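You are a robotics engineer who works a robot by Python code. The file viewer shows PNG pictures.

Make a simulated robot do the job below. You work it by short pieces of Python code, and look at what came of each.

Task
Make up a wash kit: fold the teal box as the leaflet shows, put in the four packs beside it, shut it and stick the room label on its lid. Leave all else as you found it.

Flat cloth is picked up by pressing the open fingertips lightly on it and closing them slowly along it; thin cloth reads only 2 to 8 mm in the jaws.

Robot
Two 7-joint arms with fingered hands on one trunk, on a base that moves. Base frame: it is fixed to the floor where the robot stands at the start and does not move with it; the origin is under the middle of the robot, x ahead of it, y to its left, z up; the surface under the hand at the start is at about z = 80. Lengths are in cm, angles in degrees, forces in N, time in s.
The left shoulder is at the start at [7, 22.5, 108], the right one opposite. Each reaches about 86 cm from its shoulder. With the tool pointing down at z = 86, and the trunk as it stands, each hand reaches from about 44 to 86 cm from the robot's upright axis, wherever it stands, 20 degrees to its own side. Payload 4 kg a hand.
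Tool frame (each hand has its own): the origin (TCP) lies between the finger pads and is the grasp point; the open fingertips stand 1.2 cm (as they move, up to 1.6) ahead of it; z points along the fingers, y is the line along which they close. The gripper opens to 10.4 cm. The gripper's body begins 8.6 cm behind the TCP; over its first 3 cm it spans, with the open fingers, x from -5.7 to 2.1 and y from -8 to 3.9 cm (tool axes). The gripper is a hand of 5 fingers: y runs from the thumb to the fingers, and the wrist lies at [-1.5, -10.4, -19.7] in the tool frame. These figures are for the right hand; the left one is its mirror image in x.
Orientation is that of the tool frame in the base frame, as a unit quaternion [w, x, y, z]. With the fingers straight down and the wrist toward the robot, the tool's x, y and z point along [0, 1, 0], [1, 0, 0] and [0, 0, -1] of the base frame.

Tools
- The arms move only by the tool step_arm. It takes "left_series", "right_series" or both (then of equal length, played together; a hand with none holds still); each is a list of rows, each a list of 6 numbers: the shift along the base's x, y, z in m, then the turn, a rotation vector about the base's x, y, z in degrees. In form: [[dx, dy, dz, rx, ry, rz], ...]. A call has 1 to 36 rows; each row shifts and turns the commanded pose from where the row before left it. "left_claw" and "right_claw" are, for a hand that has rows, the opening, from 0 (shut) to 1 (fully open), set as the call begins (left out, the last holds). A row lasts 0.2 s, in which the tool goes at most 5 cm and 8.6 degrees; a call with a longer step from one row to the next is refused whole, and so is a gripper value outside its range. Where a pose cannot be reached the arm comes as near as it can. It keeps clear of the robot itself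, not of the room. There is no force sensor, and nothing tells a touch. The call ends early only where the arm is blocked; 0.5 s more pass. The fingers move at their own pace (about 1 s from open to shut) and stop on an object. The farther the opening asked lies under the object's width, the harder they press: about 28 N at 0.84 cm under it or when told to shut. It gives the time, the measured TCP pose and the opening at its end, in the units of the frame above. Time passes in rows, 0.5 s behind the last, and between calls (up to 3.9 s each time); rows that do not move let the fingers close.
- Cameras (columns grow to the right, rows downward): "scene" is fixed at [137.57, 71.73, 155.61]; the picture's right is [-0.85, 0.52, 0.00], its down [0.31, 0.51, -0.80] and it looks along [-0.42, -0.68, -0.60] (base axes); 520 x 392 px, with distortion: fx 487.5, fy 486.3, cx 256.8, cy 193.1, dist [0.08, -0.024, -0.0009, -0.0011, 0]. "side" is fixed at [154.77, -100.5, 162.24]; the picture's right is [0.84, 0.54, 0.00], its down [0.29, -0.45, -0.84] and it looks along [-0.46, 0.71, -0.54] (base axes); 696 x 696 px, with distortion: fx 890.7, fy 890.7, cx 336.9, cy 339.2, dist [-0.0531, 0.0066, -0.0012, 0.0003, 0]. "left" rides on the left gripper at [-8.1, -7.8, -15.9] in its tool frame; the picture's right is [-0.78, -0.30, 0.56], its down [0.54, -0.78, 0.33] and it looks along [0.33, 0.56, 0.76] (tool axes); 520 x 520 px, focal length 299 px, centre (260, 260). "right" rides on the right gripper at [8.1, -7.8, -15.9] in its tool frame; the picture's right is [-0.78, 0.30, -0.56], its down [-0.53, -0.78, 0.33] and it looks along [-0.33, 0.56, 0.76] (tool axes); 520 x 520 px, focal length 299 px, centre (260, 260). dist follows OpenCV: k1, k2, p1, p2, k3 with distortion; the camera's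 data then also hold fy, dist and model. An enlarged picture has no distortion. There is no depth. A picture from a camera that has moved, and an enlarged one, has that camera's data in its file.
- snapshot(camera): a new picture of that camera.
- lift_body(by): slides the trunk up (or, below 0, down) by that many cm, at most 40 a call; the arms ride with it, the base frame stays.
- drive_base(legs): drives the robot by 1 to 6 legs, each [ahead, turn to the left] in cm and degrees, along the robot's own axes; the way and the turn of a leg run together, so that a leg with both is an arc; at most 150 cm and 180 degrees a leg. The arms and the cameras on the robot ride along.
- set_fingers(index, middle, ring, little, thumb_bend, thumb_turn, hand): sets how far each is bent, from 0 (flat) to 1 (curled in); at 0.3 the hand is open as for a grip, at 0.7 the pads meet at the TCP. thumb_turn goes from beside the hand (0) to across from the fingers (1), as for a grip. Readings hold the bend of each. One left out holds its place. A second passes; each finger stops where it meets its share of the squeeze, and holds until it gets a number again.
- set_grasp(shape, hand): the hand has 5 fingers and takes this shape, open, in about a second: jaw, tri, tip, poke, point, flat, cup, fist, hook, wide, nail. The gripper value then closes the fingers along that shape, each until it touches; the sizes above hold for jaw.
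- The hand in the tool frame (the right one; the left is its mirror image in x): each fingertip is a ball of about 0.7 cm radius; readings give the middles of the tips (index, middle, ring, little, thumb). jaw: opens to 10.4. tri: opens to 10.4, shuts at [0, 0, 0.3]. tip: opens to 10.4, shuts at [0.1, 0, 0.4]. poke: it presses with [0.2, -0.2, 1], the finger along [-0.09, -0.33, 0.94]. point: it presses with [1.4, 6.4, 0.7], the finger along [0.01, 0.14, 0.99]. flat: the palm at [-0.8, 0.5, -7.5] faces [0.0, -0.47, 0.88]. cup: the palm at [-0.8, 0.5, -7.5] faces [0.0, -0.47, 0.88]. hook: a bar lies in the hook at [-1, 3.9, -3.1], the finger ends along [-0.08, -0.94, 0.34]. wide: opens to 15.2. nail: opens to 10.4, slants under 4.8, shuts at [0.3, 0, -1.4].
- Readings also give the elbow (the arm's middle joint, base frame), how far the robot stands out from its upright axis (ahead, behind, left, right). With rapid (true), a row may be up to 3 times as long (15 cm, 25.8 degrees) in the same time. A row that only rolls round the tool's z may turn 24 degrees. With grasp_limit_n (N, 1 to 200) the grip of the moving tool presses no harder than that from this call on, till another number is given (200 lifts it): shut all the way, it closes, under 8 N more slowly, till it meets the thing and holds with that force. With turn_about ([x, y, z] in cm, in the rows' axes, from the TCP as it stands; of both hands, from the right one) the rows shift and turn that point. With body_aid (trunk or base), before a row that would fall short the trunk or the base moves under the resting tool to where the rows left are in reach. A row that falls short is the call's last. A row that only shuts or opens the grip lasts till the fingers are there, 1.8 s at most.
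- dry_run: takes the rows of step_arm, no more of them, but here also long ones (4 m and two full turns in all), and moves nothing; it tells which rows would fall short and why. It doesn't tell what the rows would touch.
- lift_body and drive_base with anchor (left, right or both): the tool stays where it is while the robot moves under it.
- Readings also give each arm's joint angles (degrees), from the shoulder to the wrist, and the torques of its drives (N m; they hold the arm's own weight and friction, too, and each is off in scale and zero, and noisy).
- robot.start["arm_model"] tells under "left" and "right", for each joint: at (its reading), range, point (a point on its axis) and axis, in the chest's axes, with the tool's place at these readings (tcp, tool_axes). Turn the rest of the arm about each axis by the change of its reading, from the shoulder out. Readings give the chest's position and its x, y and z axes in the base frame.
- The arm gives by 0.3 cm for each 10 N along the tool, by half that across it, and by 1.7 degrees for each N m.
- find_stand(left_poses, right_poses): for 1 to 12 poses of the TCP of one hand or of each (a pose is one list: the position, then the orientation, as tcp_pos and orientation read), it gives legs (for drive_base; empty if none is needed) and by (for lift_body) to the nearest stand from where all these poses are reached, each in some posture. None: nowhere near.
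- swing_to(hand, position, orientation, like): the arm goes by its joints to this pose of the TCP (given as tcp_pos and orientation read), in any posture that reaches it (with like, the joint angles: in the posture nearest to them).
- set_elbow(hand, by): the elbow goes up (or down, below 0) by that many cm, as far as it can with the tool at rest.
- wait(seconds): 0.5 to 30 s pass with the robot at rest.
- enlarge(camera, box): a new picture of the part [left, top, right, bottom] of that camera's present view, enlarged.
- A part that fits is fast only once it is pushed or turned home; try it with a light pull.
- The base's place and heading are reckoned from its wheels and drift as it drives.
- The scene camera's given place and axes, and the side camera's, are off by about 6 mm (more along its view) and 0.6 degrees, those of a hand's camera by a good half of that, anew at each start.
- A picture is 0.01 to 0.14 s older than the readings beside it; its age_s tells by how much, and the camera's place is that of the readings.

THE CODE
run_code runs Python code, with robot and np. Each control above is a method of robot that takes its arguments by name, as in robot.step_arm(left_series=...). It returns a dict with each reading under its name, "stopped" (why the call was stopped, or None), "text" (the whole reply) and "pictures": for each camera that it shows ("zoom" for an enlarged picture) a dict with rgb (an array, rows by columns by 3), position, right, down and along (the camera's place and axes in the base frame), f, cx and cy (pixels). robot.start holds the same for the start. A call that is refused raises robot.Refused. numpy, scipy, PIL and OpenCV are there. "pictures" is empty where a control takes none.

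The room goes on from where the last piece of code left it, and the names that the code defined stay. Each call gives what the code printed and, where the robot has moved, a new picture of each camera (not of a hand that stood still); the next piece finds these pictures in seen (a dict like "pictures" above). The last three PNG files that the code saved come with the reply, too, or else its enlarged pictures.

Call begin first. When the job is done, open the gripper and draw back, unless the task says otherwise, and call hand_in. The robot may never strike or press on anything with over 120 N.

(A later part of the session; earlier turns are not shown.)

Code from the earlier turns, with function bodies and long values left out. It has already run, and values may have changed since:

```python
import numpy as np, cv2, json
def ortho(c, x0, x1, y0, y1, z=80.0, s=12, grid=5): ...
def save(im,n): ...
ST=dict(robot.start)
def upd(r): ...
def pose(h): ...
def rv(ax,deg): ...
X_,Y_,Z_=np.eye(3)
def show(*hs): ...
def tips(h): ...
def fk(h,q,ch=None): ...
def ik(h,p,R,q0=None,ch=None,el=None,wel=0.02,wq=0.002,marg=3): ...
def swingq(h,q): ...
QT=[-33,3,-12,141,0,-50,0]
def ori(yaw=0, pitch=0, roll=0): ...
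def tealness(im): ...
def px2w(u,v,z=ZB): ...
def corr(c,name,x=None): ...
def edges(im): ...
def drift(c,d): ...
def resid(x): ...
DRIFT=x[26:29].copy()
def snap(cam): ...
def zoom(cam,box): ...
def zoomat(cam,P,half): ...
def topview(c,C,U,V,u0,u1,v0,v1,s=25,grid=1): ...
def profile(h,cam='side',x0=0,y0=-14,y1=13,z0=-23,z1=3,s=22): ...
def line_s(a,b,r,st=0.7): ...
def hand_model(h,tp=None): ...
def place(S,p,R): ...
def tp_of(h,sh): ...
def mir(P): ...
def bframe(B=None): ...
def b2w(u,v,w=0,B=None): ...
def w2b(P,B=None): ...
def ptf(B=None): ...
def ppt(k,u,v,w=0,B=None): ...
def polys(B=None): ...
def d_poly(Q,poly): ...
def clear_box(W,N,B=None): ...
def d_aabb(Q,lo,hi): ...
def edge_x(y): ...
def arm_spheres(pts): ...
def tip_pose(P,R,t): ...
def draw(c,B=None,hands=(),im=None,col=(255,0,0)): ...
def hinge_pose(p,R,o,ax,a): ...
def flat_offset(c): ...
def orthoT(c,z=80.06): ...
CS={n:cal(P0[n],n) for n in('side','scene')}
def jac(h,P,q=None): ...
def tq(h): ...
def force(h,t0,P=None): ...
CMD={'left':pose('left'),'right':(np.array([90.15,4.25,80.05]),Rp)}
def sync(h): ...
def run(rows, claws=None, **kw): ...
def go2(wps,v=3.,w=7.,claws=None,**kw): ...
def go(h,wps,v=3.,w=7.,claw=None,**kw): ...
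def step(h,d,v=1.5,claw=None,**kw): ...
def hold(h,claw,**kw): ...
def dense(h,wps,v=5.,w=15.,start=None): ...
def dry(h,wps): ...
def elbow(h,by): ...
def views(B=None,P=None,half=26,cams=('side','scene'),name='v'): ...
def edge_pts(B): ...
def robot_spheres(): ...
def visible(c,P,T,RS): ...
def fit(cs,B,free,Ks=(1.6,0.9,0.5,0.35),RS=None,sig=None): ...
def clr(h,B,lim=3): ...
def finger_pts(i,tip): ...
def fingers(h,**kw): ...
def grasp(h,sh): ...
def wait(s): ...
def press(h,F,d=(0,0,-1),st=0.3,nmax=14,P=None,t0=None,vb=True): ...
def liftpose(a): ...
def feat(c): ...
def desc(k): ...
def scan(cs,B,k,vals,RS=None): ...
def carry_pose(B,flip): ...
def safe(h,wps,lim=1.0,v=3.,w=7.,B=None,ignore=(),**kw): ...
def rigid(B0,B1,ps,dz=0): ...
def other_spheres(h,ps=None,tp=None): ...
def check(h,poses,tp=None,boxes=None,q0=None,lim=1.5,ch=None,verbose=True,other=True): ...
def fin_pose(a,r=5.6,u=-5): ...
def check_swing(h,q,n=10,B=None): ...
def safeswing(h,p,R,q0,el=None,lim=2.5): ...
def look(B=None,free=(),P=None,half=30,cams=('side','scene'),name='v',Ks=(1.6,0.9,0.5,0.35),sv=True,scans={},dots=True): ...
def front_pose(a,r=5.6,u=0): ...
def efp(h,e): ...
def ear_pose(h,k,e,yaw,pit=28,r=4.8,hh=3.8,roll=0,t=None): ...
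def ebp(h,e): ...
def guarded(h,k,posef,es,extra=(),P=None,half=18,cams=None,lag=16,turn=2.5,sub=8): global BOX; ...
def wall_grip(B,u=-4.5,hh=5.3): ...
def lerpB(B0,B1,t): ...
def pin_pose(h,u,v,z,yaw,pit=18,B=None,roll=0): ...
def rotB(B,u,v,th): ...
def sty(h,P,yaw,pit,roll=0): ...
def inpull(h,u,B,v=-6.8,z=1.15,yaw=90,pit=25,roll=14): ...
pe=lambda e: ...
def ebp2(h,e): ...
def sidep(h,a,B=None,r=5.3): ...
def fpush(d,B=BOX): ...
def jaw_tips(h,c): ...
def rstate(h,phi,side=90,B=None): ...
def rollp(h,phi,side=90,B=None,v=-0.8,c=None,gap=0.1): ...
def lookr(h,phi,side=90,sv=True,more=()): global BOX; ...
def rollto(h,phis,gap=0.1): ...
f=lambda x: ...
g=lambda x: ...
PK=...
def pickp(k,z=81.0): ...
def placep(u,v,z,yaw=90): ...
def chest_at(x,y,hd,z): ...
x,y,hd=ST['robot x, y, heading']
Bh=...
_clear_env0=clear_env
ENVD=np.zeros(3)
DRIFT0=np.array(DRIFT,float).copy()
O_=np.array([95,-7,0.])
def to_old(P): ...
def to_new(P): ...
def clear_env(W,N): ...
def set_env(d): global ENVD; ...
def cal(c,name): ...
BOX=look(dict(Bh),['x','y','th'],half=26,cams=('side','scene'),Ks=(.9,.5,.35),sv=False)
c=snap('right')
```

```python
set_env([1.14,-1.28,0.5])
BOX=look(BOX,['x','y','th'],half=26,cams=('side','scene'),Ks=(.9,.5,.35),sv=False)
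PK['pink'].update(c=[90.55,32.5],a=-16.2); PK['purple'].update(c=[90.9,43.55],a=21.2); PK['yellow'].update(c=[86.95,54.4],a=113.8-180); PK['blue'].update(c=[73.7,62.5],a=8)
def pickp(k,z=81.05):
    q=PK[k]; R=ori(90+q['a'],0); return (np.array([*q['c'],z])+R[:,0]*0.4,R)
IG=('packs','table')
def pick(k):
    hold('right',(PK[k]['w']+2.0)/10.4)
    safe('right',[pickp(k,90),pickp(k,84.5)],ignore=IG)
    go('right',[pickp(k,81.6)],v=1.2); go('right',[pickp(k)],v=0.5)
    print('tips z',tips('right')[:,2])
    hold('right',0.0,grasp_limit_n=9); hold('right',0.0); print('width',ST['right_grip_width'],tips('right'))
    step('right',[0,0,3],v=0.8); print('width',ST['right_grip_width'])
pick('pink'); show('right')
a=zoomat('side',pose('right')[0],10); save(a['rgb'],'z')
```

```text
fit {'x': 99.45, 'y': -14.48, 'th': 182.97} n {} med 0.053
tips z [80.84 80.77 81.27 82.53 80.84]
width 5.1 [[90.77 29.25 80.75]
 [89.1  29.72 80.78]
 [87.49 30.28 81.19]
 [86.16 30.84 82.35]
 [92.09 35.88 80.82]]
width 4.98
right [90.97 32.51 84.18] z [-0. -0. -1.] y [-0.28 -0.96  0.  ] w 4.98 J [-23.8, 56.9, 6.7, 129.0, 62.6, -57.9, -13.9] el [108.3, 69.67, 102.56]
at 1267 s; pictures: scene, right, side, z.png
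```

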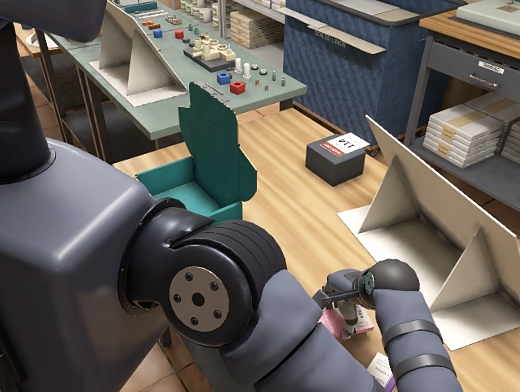

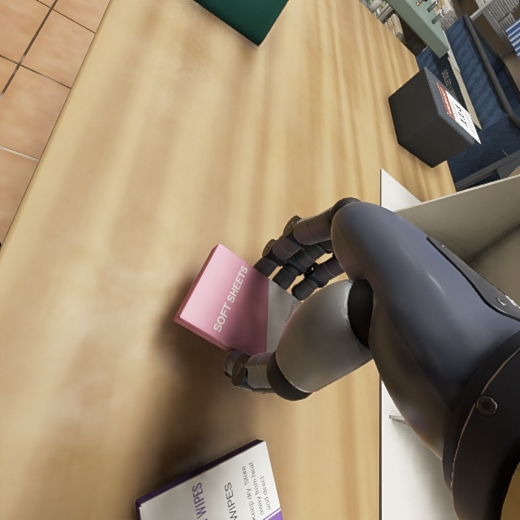

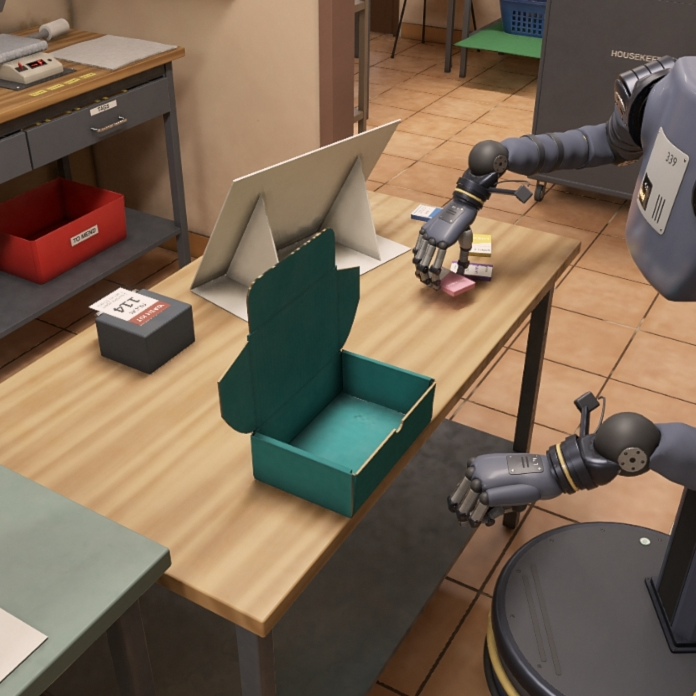

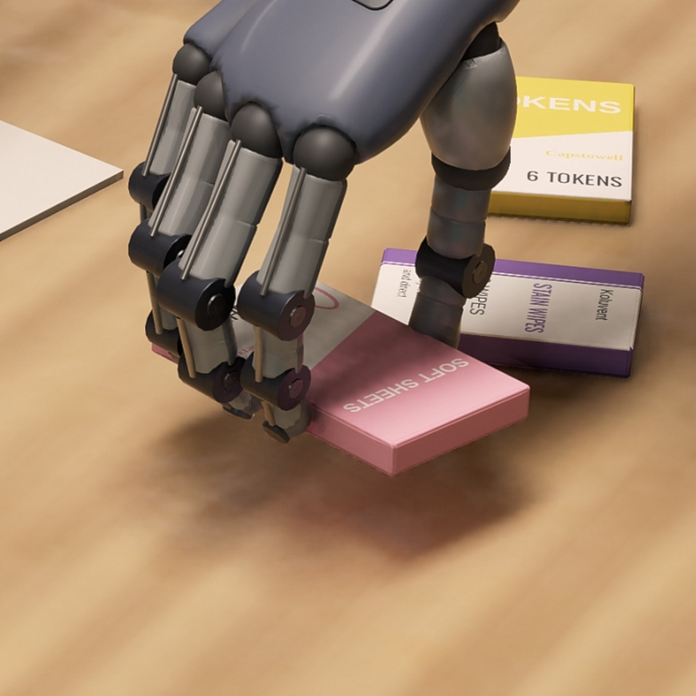

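```python
def put(u,v,z,w,yaw=89):
    p,R=CMD['right']
    safe('right',[(np.array([p[0],p[1],92.]),R),(np.array([100,12,93.]),ori(88,0)),placep(u,v-0.6,92.5,yaw)],ignore=IG,v=2.5)
    global BOX
    BOX=look(BOX,['x','y','th'],half=24,cams=('side','right'),Ks=(.9,.5,.35),sv=False)
    safe('right',[placep(u,v,88,yaw),placep(u,v,z+1.2,yaw)],lim=0.5,ignore=IG+('base',),v=1.5)
    go('right',[placep(u,v,z,yaw)],v=0.5)
    print('before release',ST['right_grip_width'],tips('right')[:,2])
    hold('right',(w+1.0)/10.4); hold('right',(w+1.0)/10.4)
    step('right',[0,0,2],v=0.8); go('right',[placep(u,v-0.5,93,yaw)],v=2)
put(-3.3,0.4,81.33,5.45); show('right')
a=zoomat('side',b2w(0,0,3),16); save(a['rgb'],'z')
```

```text
fit {'x': 99.48, 'y': -14.42, 'th': 182.72} n {} med 0.061
before release 4.97 [81.06 81.19 81.6  82.68 81.28]
right [ 99.75 -17.6   93.32] z [ 0. -0. -1.] y [ 0.03 -1.    0.  ] w 6.43 J [77.4, -0.9, -83.3, 67.8, 69.0, -55.0, 11.3] el [93.82, 23.37, 112.55]
at 1279 s; pictures: scene, right, side, z.png
```

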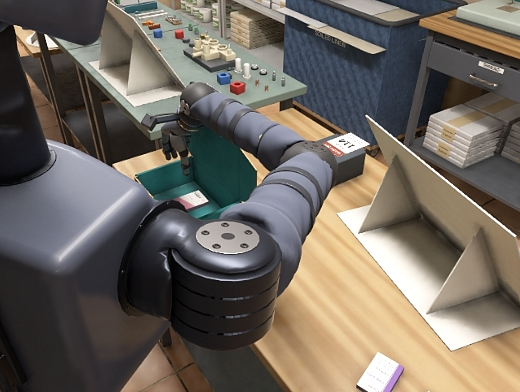

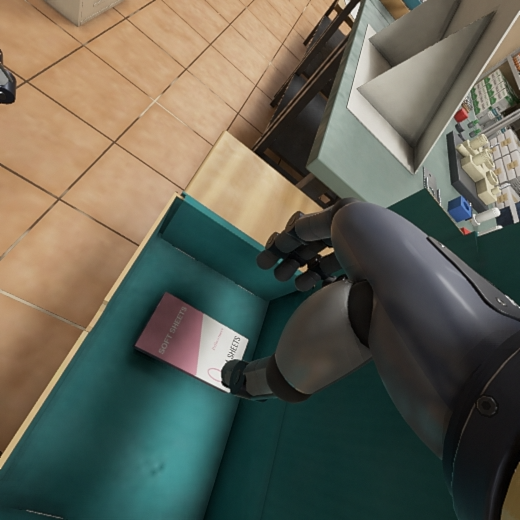

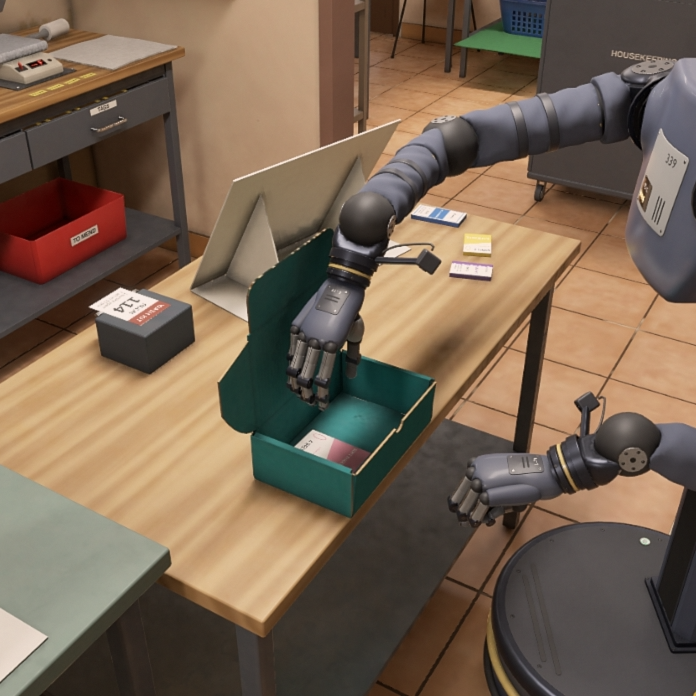

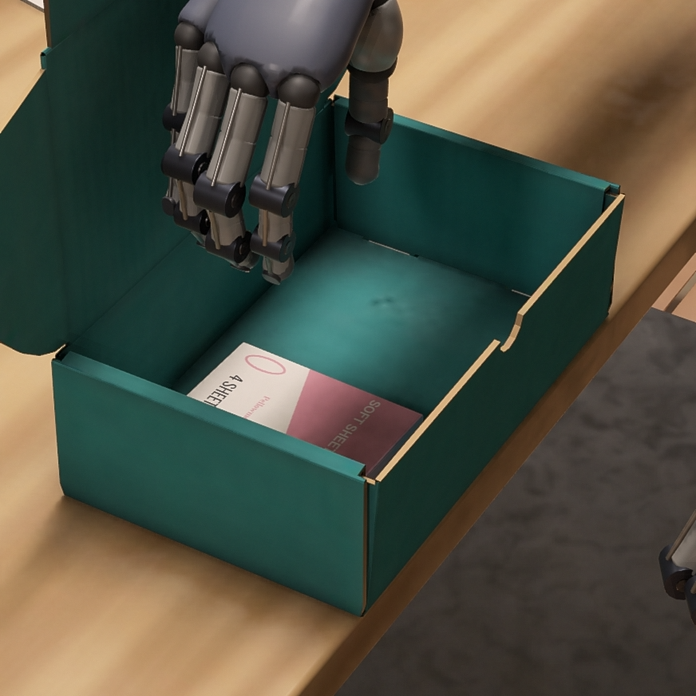

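```python
safe('right',[(np.array([100,12,93.]),ori(88,0))],ignore=IG)
pick('purple'); show('right')
a=zoomat('side',pose('right')[0],10)
if 4.0<ST['right_grip_width']<5.3:
    put(-3.3,0.9,82.42,4.9); show('right')
b=zoomat('side',b2w(0,0,3),16); save(np.hstack([a['rgb'],b['rgb']]),'z')
```

```text
tips z [80.85 80.9  81.32 82.6  80.97]
width 4.33 [[92.88 41.32 80.89]
 [91.25 40.69 80.94]
 [89.61 40.17 81.34]
 [88.08 39.87 82.47]
 [90.13 46.76 80.98]]
width 4.3
right [91.35 43.71 84.31] z [-0. -0. -1.] y [ 0.36 -0.93  0.  ] w 4.3 J [62.3, 99.0, -96.2, 115.2, 123.8, -46.3, -87.5] el [104.0, 72.46, 121.01]
fit {'x': 99.45, 'y': -14.41, 'th': 182.76} n {} med 0.049
before release 4.23 [82.4  82.34 82.7  83.88 82.42]
right [ 99.33 -17.69  93.17] z [ 0.  0. -1.] y [ 0.03 -1.    0.  ] w 5.91 J [77.3, -1.0, -83.1, 66.9, 69.3, -54.9, 10.4] el [93.61, 23.56, 112.65]
at 1305 s; pictures: scene, right, side, z.png
```

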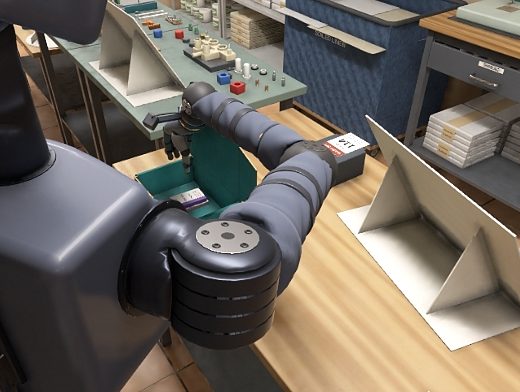

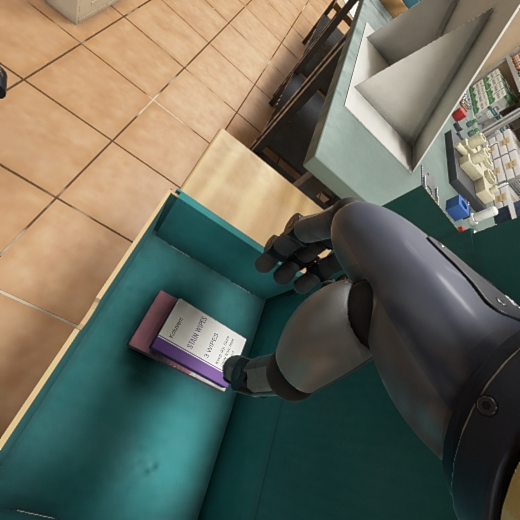

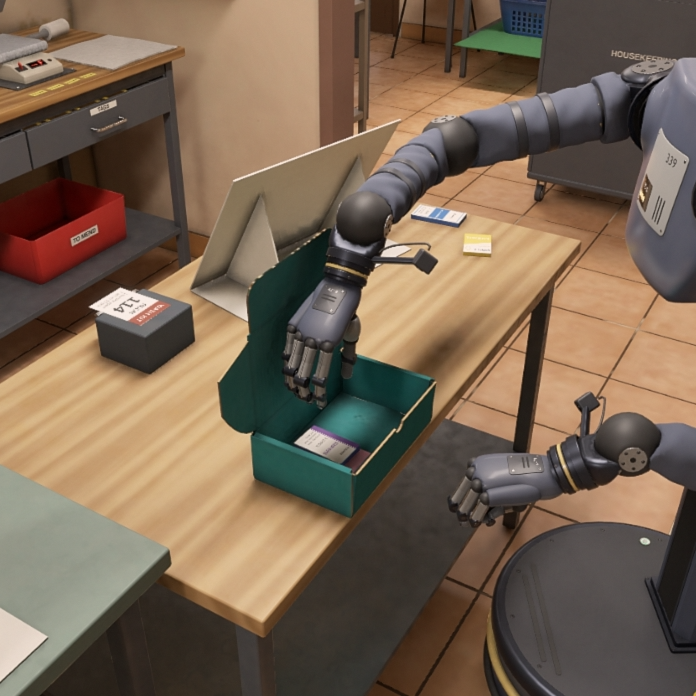

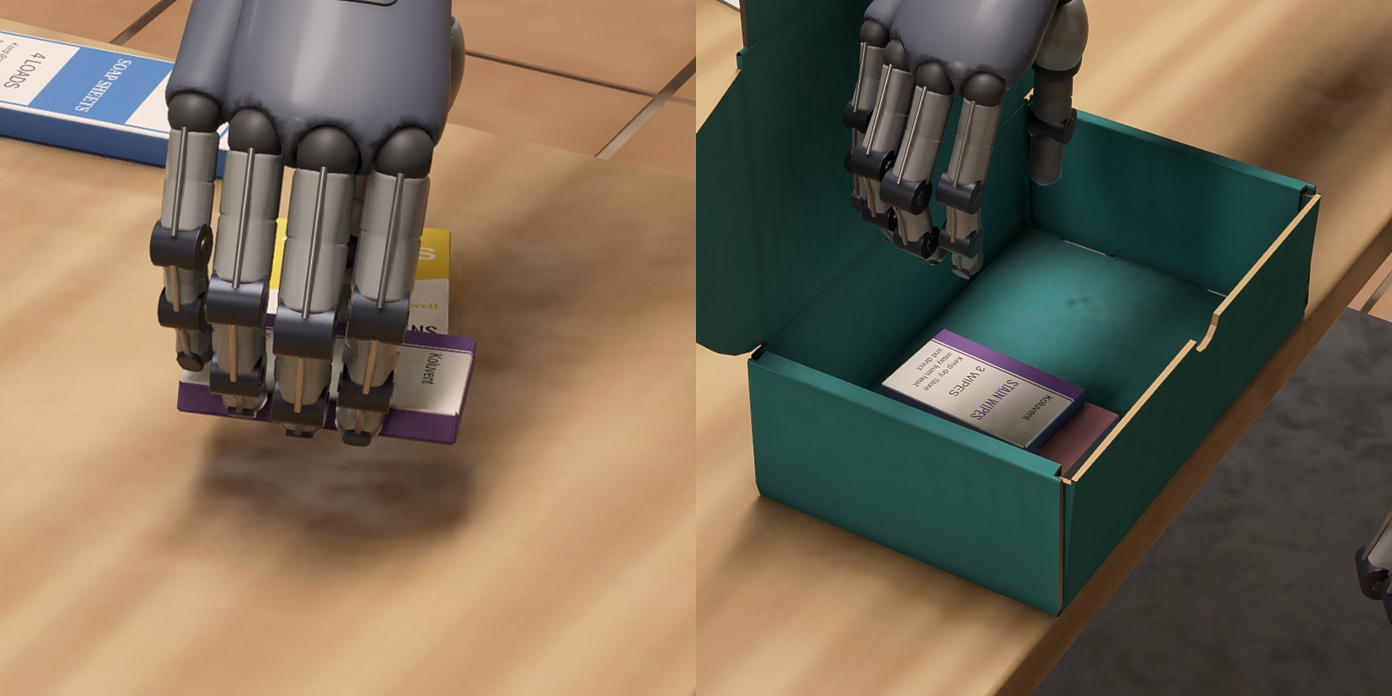

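```python
safe('right',[(np.array([100,12,93.]),ori(88,0)),(np.array([90,40,92.]),ori(88,0))],ignore=IG); show('right')
if ST['right_elbow'][2]>108: elbow('right',104-ST['right_elbow'][2]); show('right')
safe('right',[(np.array([84,60,92.]),ori(92,0)),pickp('blue',91)],ignore=IG); show('right')
c=snap('right'); save(ortho(c,62,100,34,74,z=81.1,s=20),'z')
```

```text
right [90.17 39.99 92.26] z [ 0. -0. -1.] y [-0.04 -1.    0.  ] w 5.93 J [69.8, 105.4, -89.3, 127.4, 110.3, -42.5, -47.0] el [107.19, 74.08, 121.71]
right [90.18 39.99 92.13] z [ 0. -0. -1.] y [-0.04 -1.   -0.  ] w 5.93 J [146.0, 123.1, -142.5, 127.2, 90.8, -76.2, -39.8] el [110.69, 71.68, 104.63]
right [74.15 62.57 91.26] z [-0.  0. -1.] y [ 0.14 -0.99 -0.  ] w 5.93 J [139.8, 97.3, -148.0, 62.0, 125.6, -86.0, -101.4] el [102.05, 71.2, 116.46]
at 1314 s; pictures: scene, right, side, z.png
```

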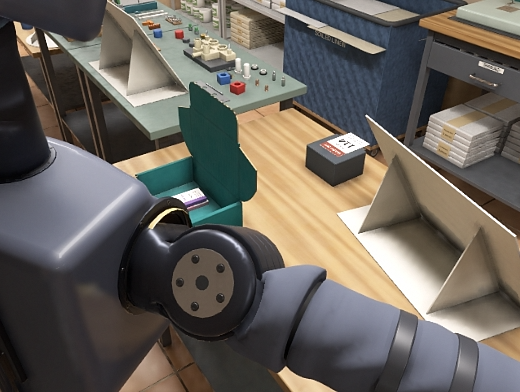

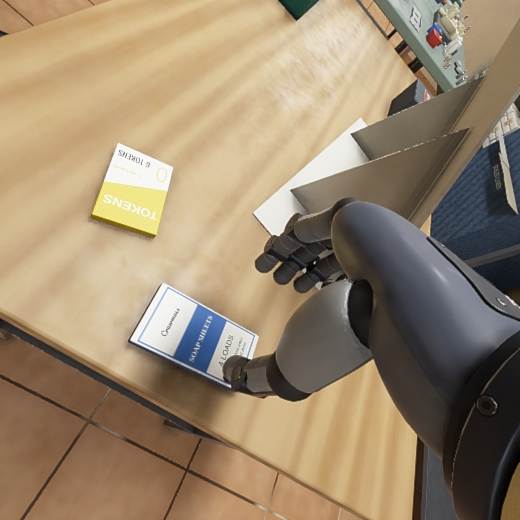

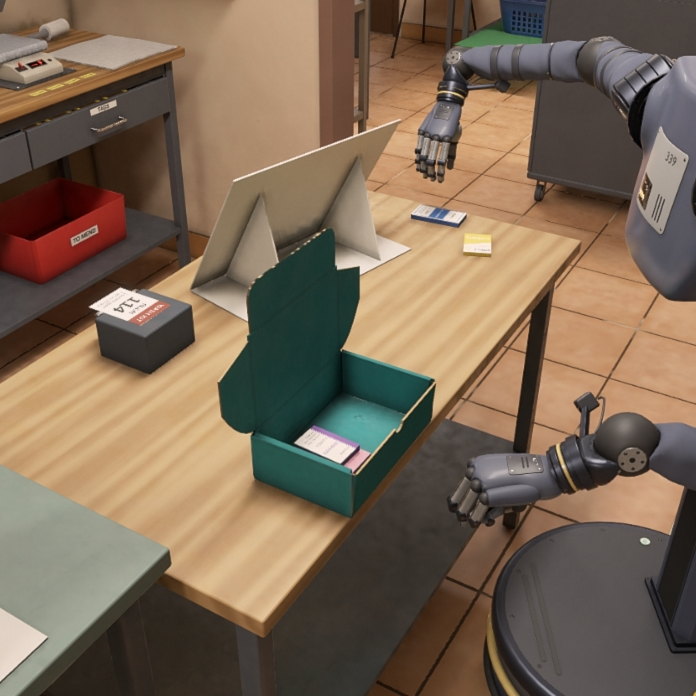

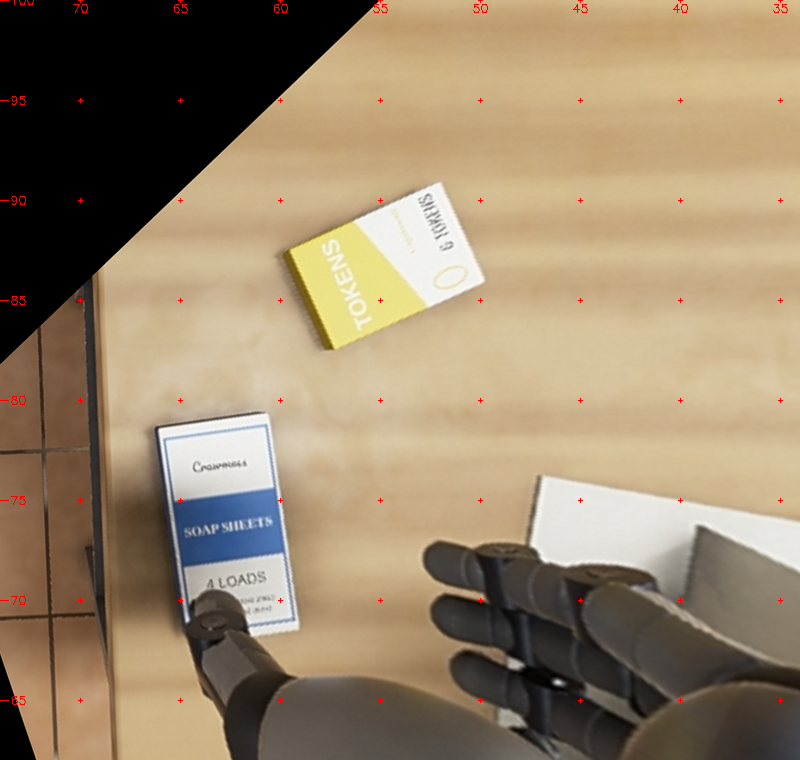

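```python
PK['blue'].update(c=[73.6,62.6],a=8); PK['yellow'].update(c=[86.75,54.55],a=113.6-180)
safe('right',[(np.array([80,62,99.]),ori(90,0))],ignore=IG)
safeswing('right',np.array([84,58,100.]),ori(88,0),[10,45,10,90,100,-90,-70])
pick('blue'); show('right')
a=zoomat('side',pose('right')[0],10); save(a['rgb'],'z')
```

```text
swing [ -23.   54.   62.  100.   97. -112.  -62.] 0.0 [109.06  69.95 103.11] {'leaf': (-0.41, 'little3')}
Traceback (most recent call last):
  File "code153", line 4, in <module>
    safeswing('right',np.array([84,58,100.]),ori(88,0),[10,45,10,90,100,-90,-70])
    ~~~~~~~~~^^^^^^^^^^^^^^^^^^^^^^^^^^^^^^^^^^^^^^^^^^^^^^^^^^^^^^^^^^^^^^^^^^^^
  File "code64", line 12, in safeswing
    if e>0.5 or any(v[0]<lim for v in w.values()): raise Short('swing unsafe')
                                                   ^^^^^^^^^^^^^^^^^^^^^^^^^^^
Short: swing unsafe
at 1316 s; pictures: scene, right, side
```

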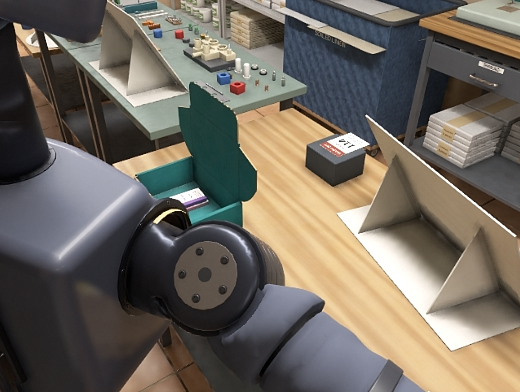

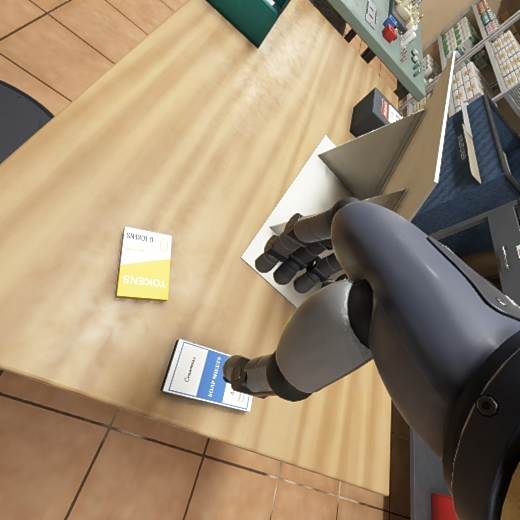

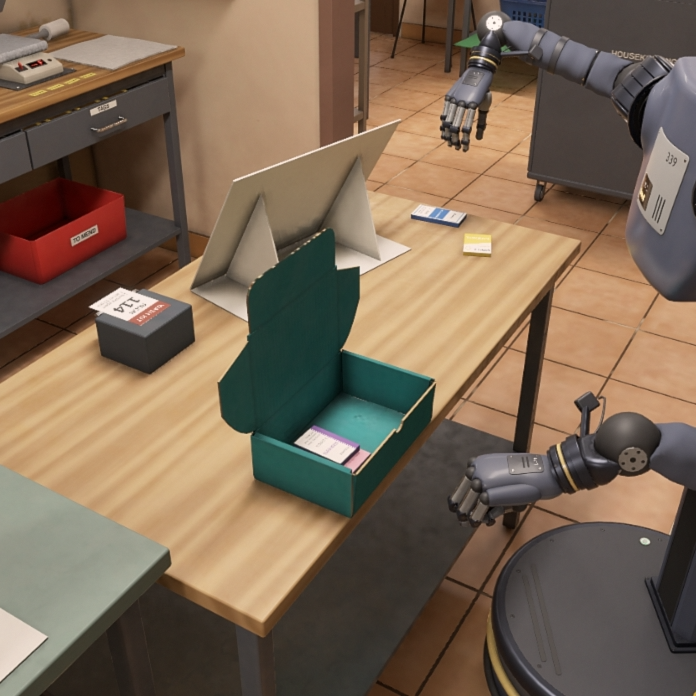

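```python
upd(robot.lift_body(by=16)); sync('left'); sync('right')
safe('right',[(np.array([88,62,113.]),ori(88,0))],ignore=IG); show('right')
safeswing('right',np.array([88,58,111.]),ori(85,0),[10,50,0,100,100,-80,-60],el=np.array([108,76,126.]))
upd(robot.lift_body(by=-16)); sync('left'); sync('right'); show()
```

```text
right [ 88.02  62.31 113.17] z [-0.01 -0.   -1.  ] y [-0.03 -1.    0.  ] w 5.93 J [126.3, 128.0, -105.2, 101.2, 108.0, -98.8, -72.9] el [116.74, 74.63, 123.92]
swing [-52.  51.  68. 108. 105. -92. -66.] 0.01 [117.01  73.94 123.06] {}
right [ 88.07  57.94 111.06] z [ 0. -0. -1.] y [-0.08 -1.    0.  ] w 5.93 J [-49.9, 50.3, 67.9, 107.8, 104.3, -92.9, -65.6] el [116.88, 73.74, 122.73]
left [122.39 -22.06  84.06] z [-0.33 -0.19 -0.93] y [-0.8  -0.46  0.38] w 0.0 J [-34.5, 31.9, 15.9, 130.7, 26.9, -38.9, 9.7] el [165.64, -1.28, 95.84]
right [88.07 58.12 95.04] z [ 0. -0. -1.] y [-0.08 -1.   -0.  ] w 5.93 J [-50.6, 50.5, 68.0, 107.6, 104.6, -92.5, -65.9] el [116.99, 73.71, 106.94]
at 1328 s; pictures: scene, right, side
```

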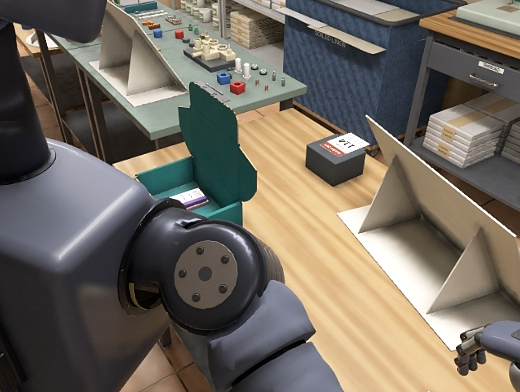

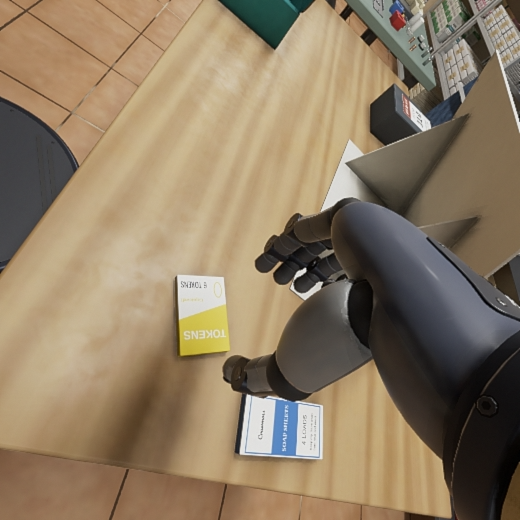

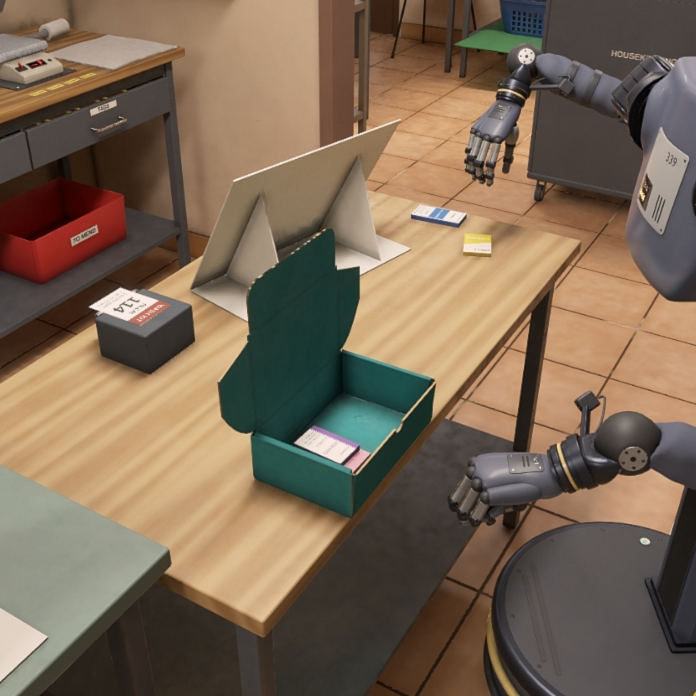

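```python
pick('blue'); show('right')
a=zoomat('side',pose('right')[0],10); save(a['rgb'],'z')
p,R=CMD['right']
wb=[(p+[4,0,4],R),(np.array([88,56,89.]),ori(88,0)),(np.array([92,36,90.]),ori(86,0)),(np.array([100,12,93.]),ori(88,0)),placep(4.3,0,92.5,89),placep(4.3,0.5,81.4,89)]
dry('right',wb);
```

```text
TXT ['right hand out of reach, approached as far as the arm can: row 2 (row 2: joint 1, 5 at its end (1 is at the shoulder); short by 0.9 cm and 0.0 degrees)']
Traceback (most recent call last):
  File "code149", line 11, in pick
    go('right',[pickp(k,81.6)],v=1.2); go('right',[pickp(k)],v=0.5)
    ~~^^^^^^^^^^^^^^^^^^^^^^^^^^^^^^^
  File "code36", line 29, in go
    def go(h,wps,v=3.,w=7.,claw=None,**kw): return go2({h:wps},v,w,None if claw is None else {h:claw},**kw)
                                                   ~~~^^^^^^^^^^^^^^^^^^^^^^^^^^^^^^^^^^^^^^^^^^^^^^^^^^^^^
  File "code36", line 28, in go2
    return run(rows,claws,**kw)
  File "code36", line 15, in run
    raise Short(str(t)+str(r['stopped']))
Short: ['right hand out of reach, approached as far as the arm can: row 2 (row 2: joint 1, 5 at its end (1 is at the shoulder); short by 0.9 cm and 0.0 degrees)']None
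at 1331 s; pictures: scene, right, side
```

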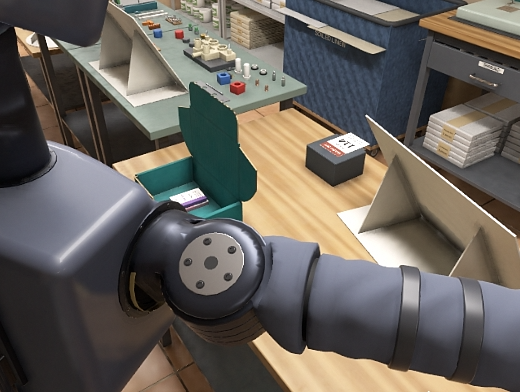

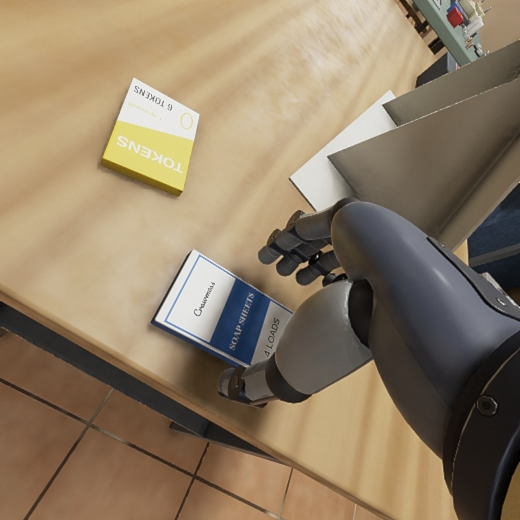

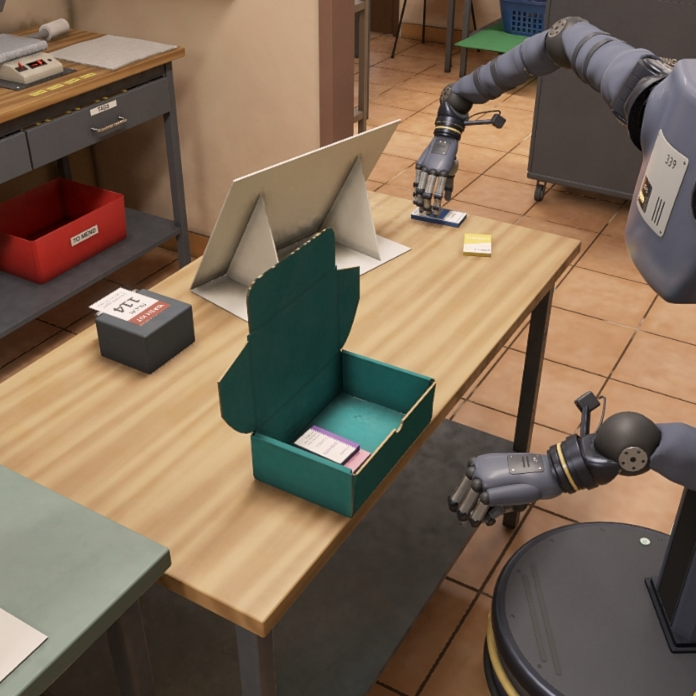

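```python
show('right'); sync('right')
elbow('right',-7); show('right'); sync('right')
dry('right',[pickp('blue',84),pickp('blue')]);
```

```text
right [73.76 62.63 83.58] z [ 0. -0. -1.] y [ 0.14 -0.99  0.  ] w 7.58 J [-65.6, 98.7, 16.5, 53.9, 165.0, -71.4, -124.2] el [96.61, 67.45, 120.01]
right [73.73 62.63 83.6 ] z [ 0. -0. -1.] y [ 0.14 -0.99  0.  ] w 7.58 J [-65.5, 98.7, 16.5, 53.9, 165.0, -71.5, -124.2] el [96.61, 67.45, 120.01]
['right hand would fall short: row 2 (row 2: joint 1, 5 at its end (1 is at the shoulder); short by 1.9 cm and 0.0 degrees; another posture of the arm reaches the last pose; with body_aid the robot looks for a place from which the rows are in reach)']
at 1332 s; pictures: scene, side
```

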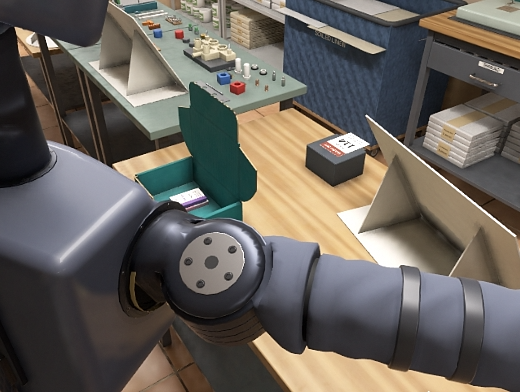

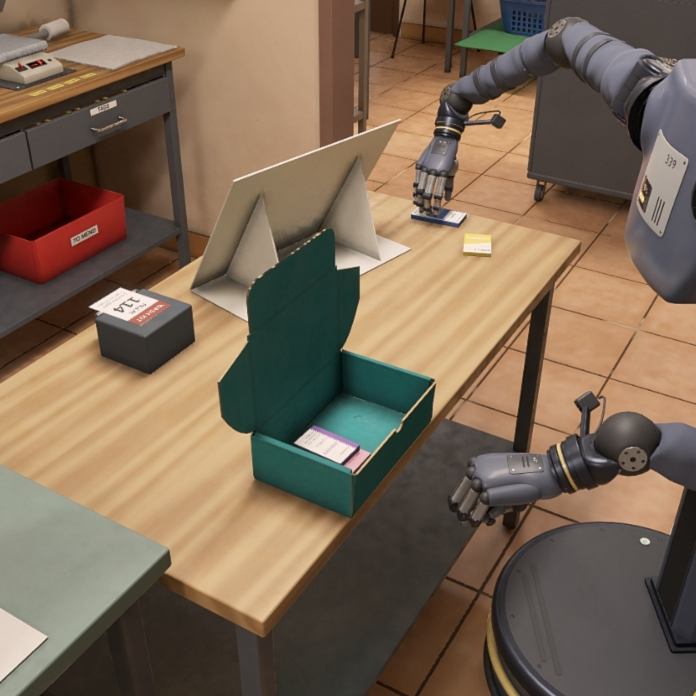

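```python
p,R=CMD['right']
wb=[(p+[4,0,4],R),(np.array([88,56,92.]),ori(88,0)),(np.array([92,36,92.]),ori(86,0)),(np.array([100,12,95.]),ori(88,0)),placep(4.3,0,95,89),placep(4.3,0.5,84,89)]
dry('right',wb);
for el in ([100,70,108],[98,66,104]):
    q,e,pts=ik('right',*pickp('blue'),q0=[30,70,-30,50,125,-85,-100],el=np.array(el,float)); print(q.round(),e,pts[3])
```

```text
['every row is in reach']
[  -2.   74.   -7.   51.  119.  -84. -109.] 0.0038867840058695704 [100.45  68.83 109.95]
[  -1.   66.   10.   51.  101.  -92. -107.] 0.007274377107578453 [101.19  67.65 106.19]
at 1332 s; pictures: scene, side
```

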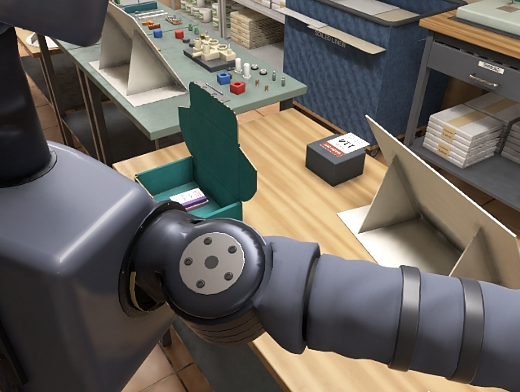

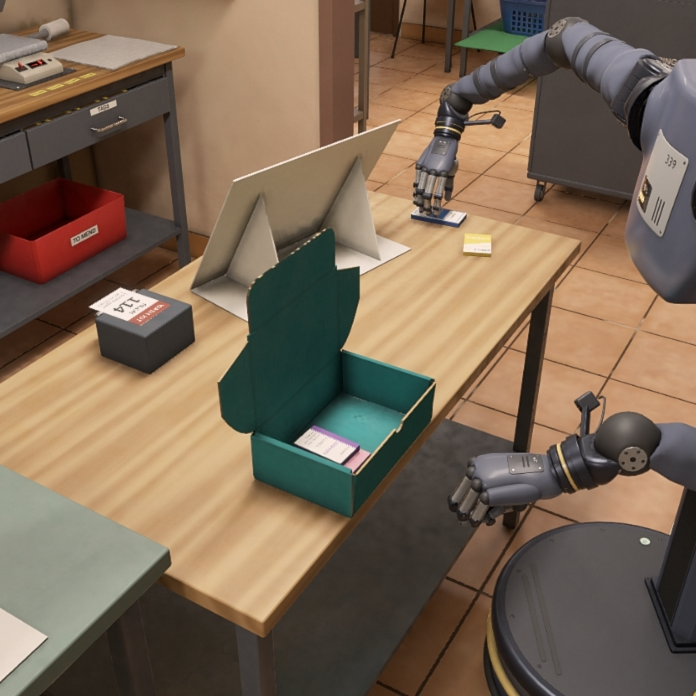

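```python
step('right',[0.25,0,0],v=0.5)
upd(robot.lift_body(by=-(pose('right')[0][2]-81.2))); sync('left'); sync('right'); show('right'); print(tips('right'))
hold('right',0.0,grasp_limit_n=9); hold('right',0.0); print('width',ST['right_grip_width'])
upd(robot.lift_body(by=2.5)); sync('left'); sync('right'); show('right')
a=zoomat('side',pose('right')[0],10); save(a['rgb'],'z')
```

```text
right [74.21 62.5  81.2 ] z [ 0. -0. -1.] y [ 0.14 -0.99  0.  ] w 7.58 J [-66.9, 97.8, 18.8, 54.5, 163.7, -71.0, -123.9] el [97.12, 67.43, 117.52]
[[75.44 58.19 80.71]
 [73.76 57.98 80.79]
 [72.17 57.69 81.19]
 [70.59 57.72 82.55]
 [73.61 66.93 80.91]]
width 5.01
right [74.18 62.6  83.59] z [-0. -0. -1.] y [ 0.14 -0.99  0.  ] w 5.0 J [-67.0, 97.2, 20.1, 54.9, 162.3, -70.9, -123.2] el [97.12, 67.58, 120.14]
at 1336 s; pictures: scene, right, side, z.png
```

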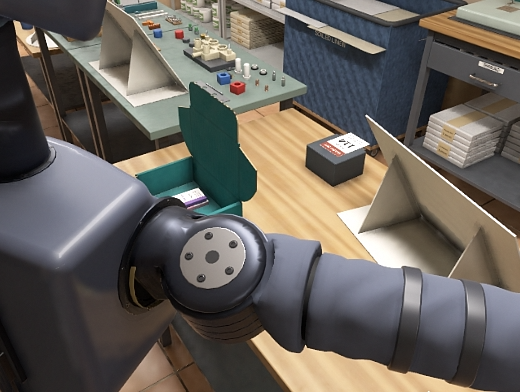

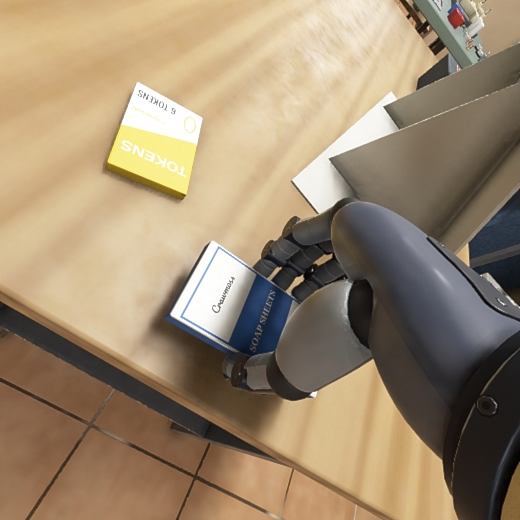

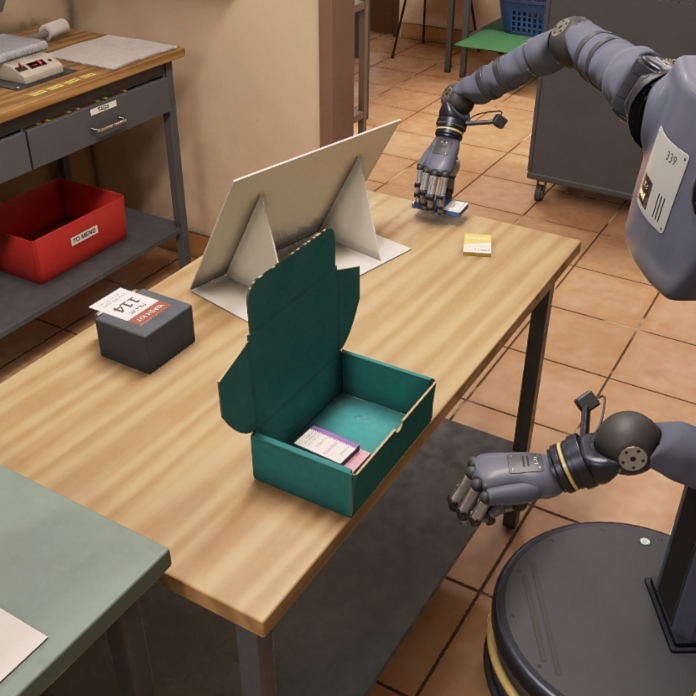

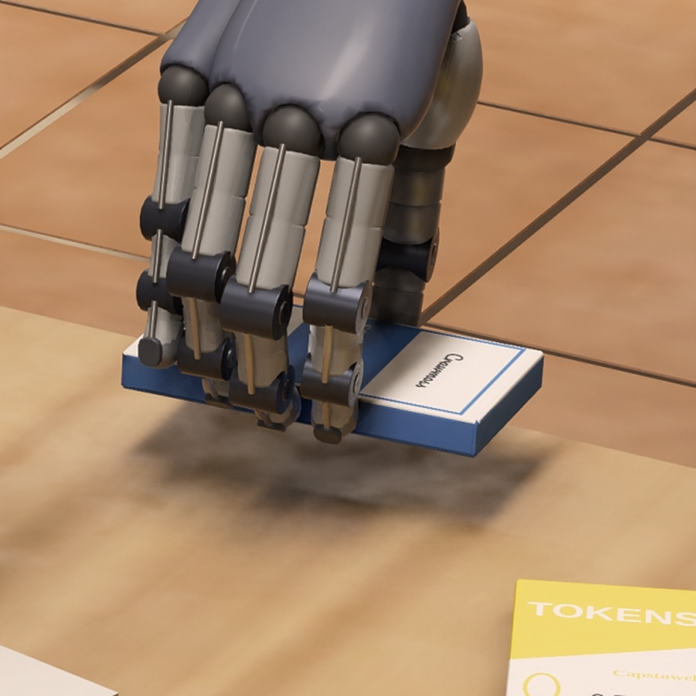

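```python
p,R=CMD['right']
wb=[(p+[4,0,3],R),(np.array([88,56,89.]),ori(88,0)),(np.array([92,36,90.]),ori(86,0)),(np.array([100,16,93.]),ori(88,0))]
dry('right',wb+[placep(4.3,0,92.5,89),placep(4.3,0.5,81.4,89)])
go('right',wb,v=2.2); show('right')
res=check('right',[placep(4.3,0,92.5,89),placep(4.3,0.5,86,89),placep(4.3,0.5,81.45,89)])
```

```text
['every row is in reach']
right [100.17  16.07  93.19] z [ 0.    0.01 -1.  ] y [-0.04 -1.   -0.01] w 4.97 J [25.9, 39.2, -33.4, 136.7, 52.8, -86.6, 7.8] el [97.67, 53.02, 96.7]
0 [ 99.2 -10.1  92.5] ik 0.0 [ 50   2 -49  88  42 -80   0] el [98. 29. 99.] {}
1 [ 98.7 -10.1  86. ] ik 0.0 [ 45   3 -52  83  40 -72  -4] el [99. 30. 97.] {}
2 [ 98.7 -10.1  81.4] ik 0.0 [ 42   3 -53  79  38 -66  -6] el [100.  31.  96.] {'table': (0.51, 'index3'), 'base': (0.28, 'index3'), 'lid': (1.48, 'palm'), 'efP': (1.48, 'thumb0'), 'dustP': (1.22, 'arm'), 'topP': (1.09, 'thumb0'), 'inP': (1.06, 'thumb0')}
at 1343 s; pictures: scene, right, side
```

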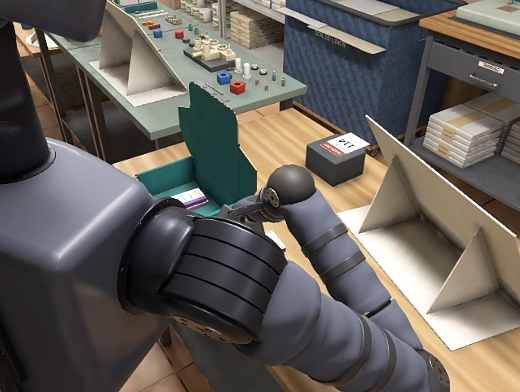

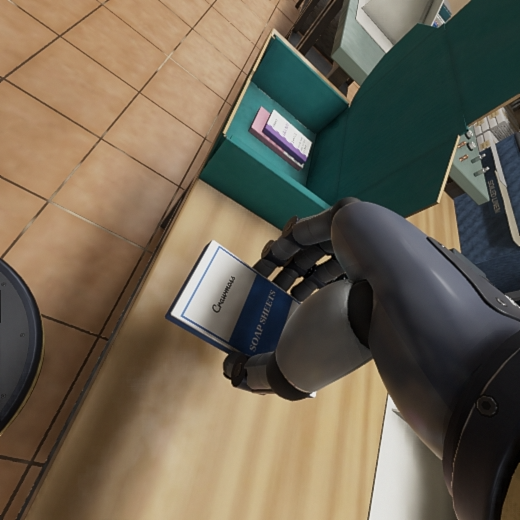

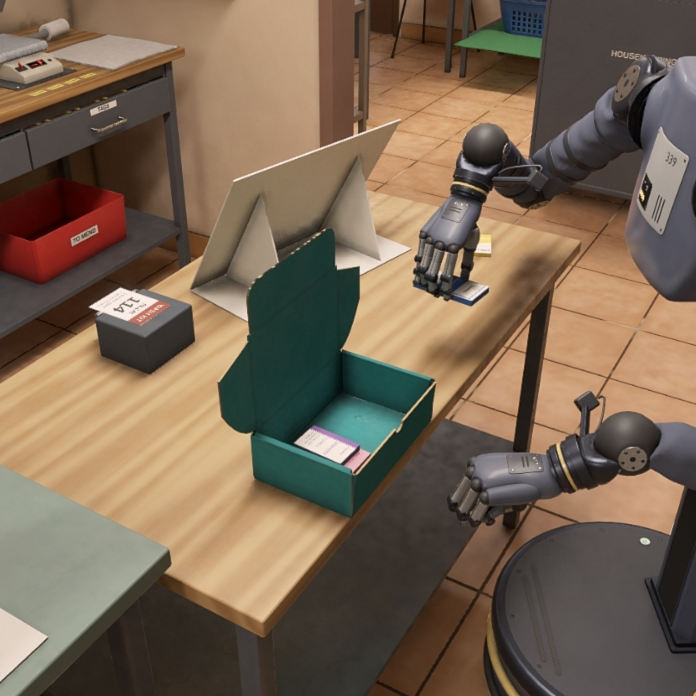

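```python
put(4.6,0.4,81.45,5.3,yaw=87); show('right')
b=zoomat('side',b2w(0,0,3),16); save(b['rgb'],'z')
```

```text
fit {'x': 99.45, 'y': -14.5, 'th': 183.05} n {} med 0.054
before release 4.94 [81.08 81.26 81.56 82.78 81.31]
right [99.41 -9.98 92.97] z [-0.  0. -1.] y [-0. -1. -0.] w 6.39 J [51.4, 2.7, -51.8, 88.8, 42.0, -79.9, 4.2] el [97.39, 28.83, 100.23]
at 1353 s; pictures: scene, right, side, z.png
```

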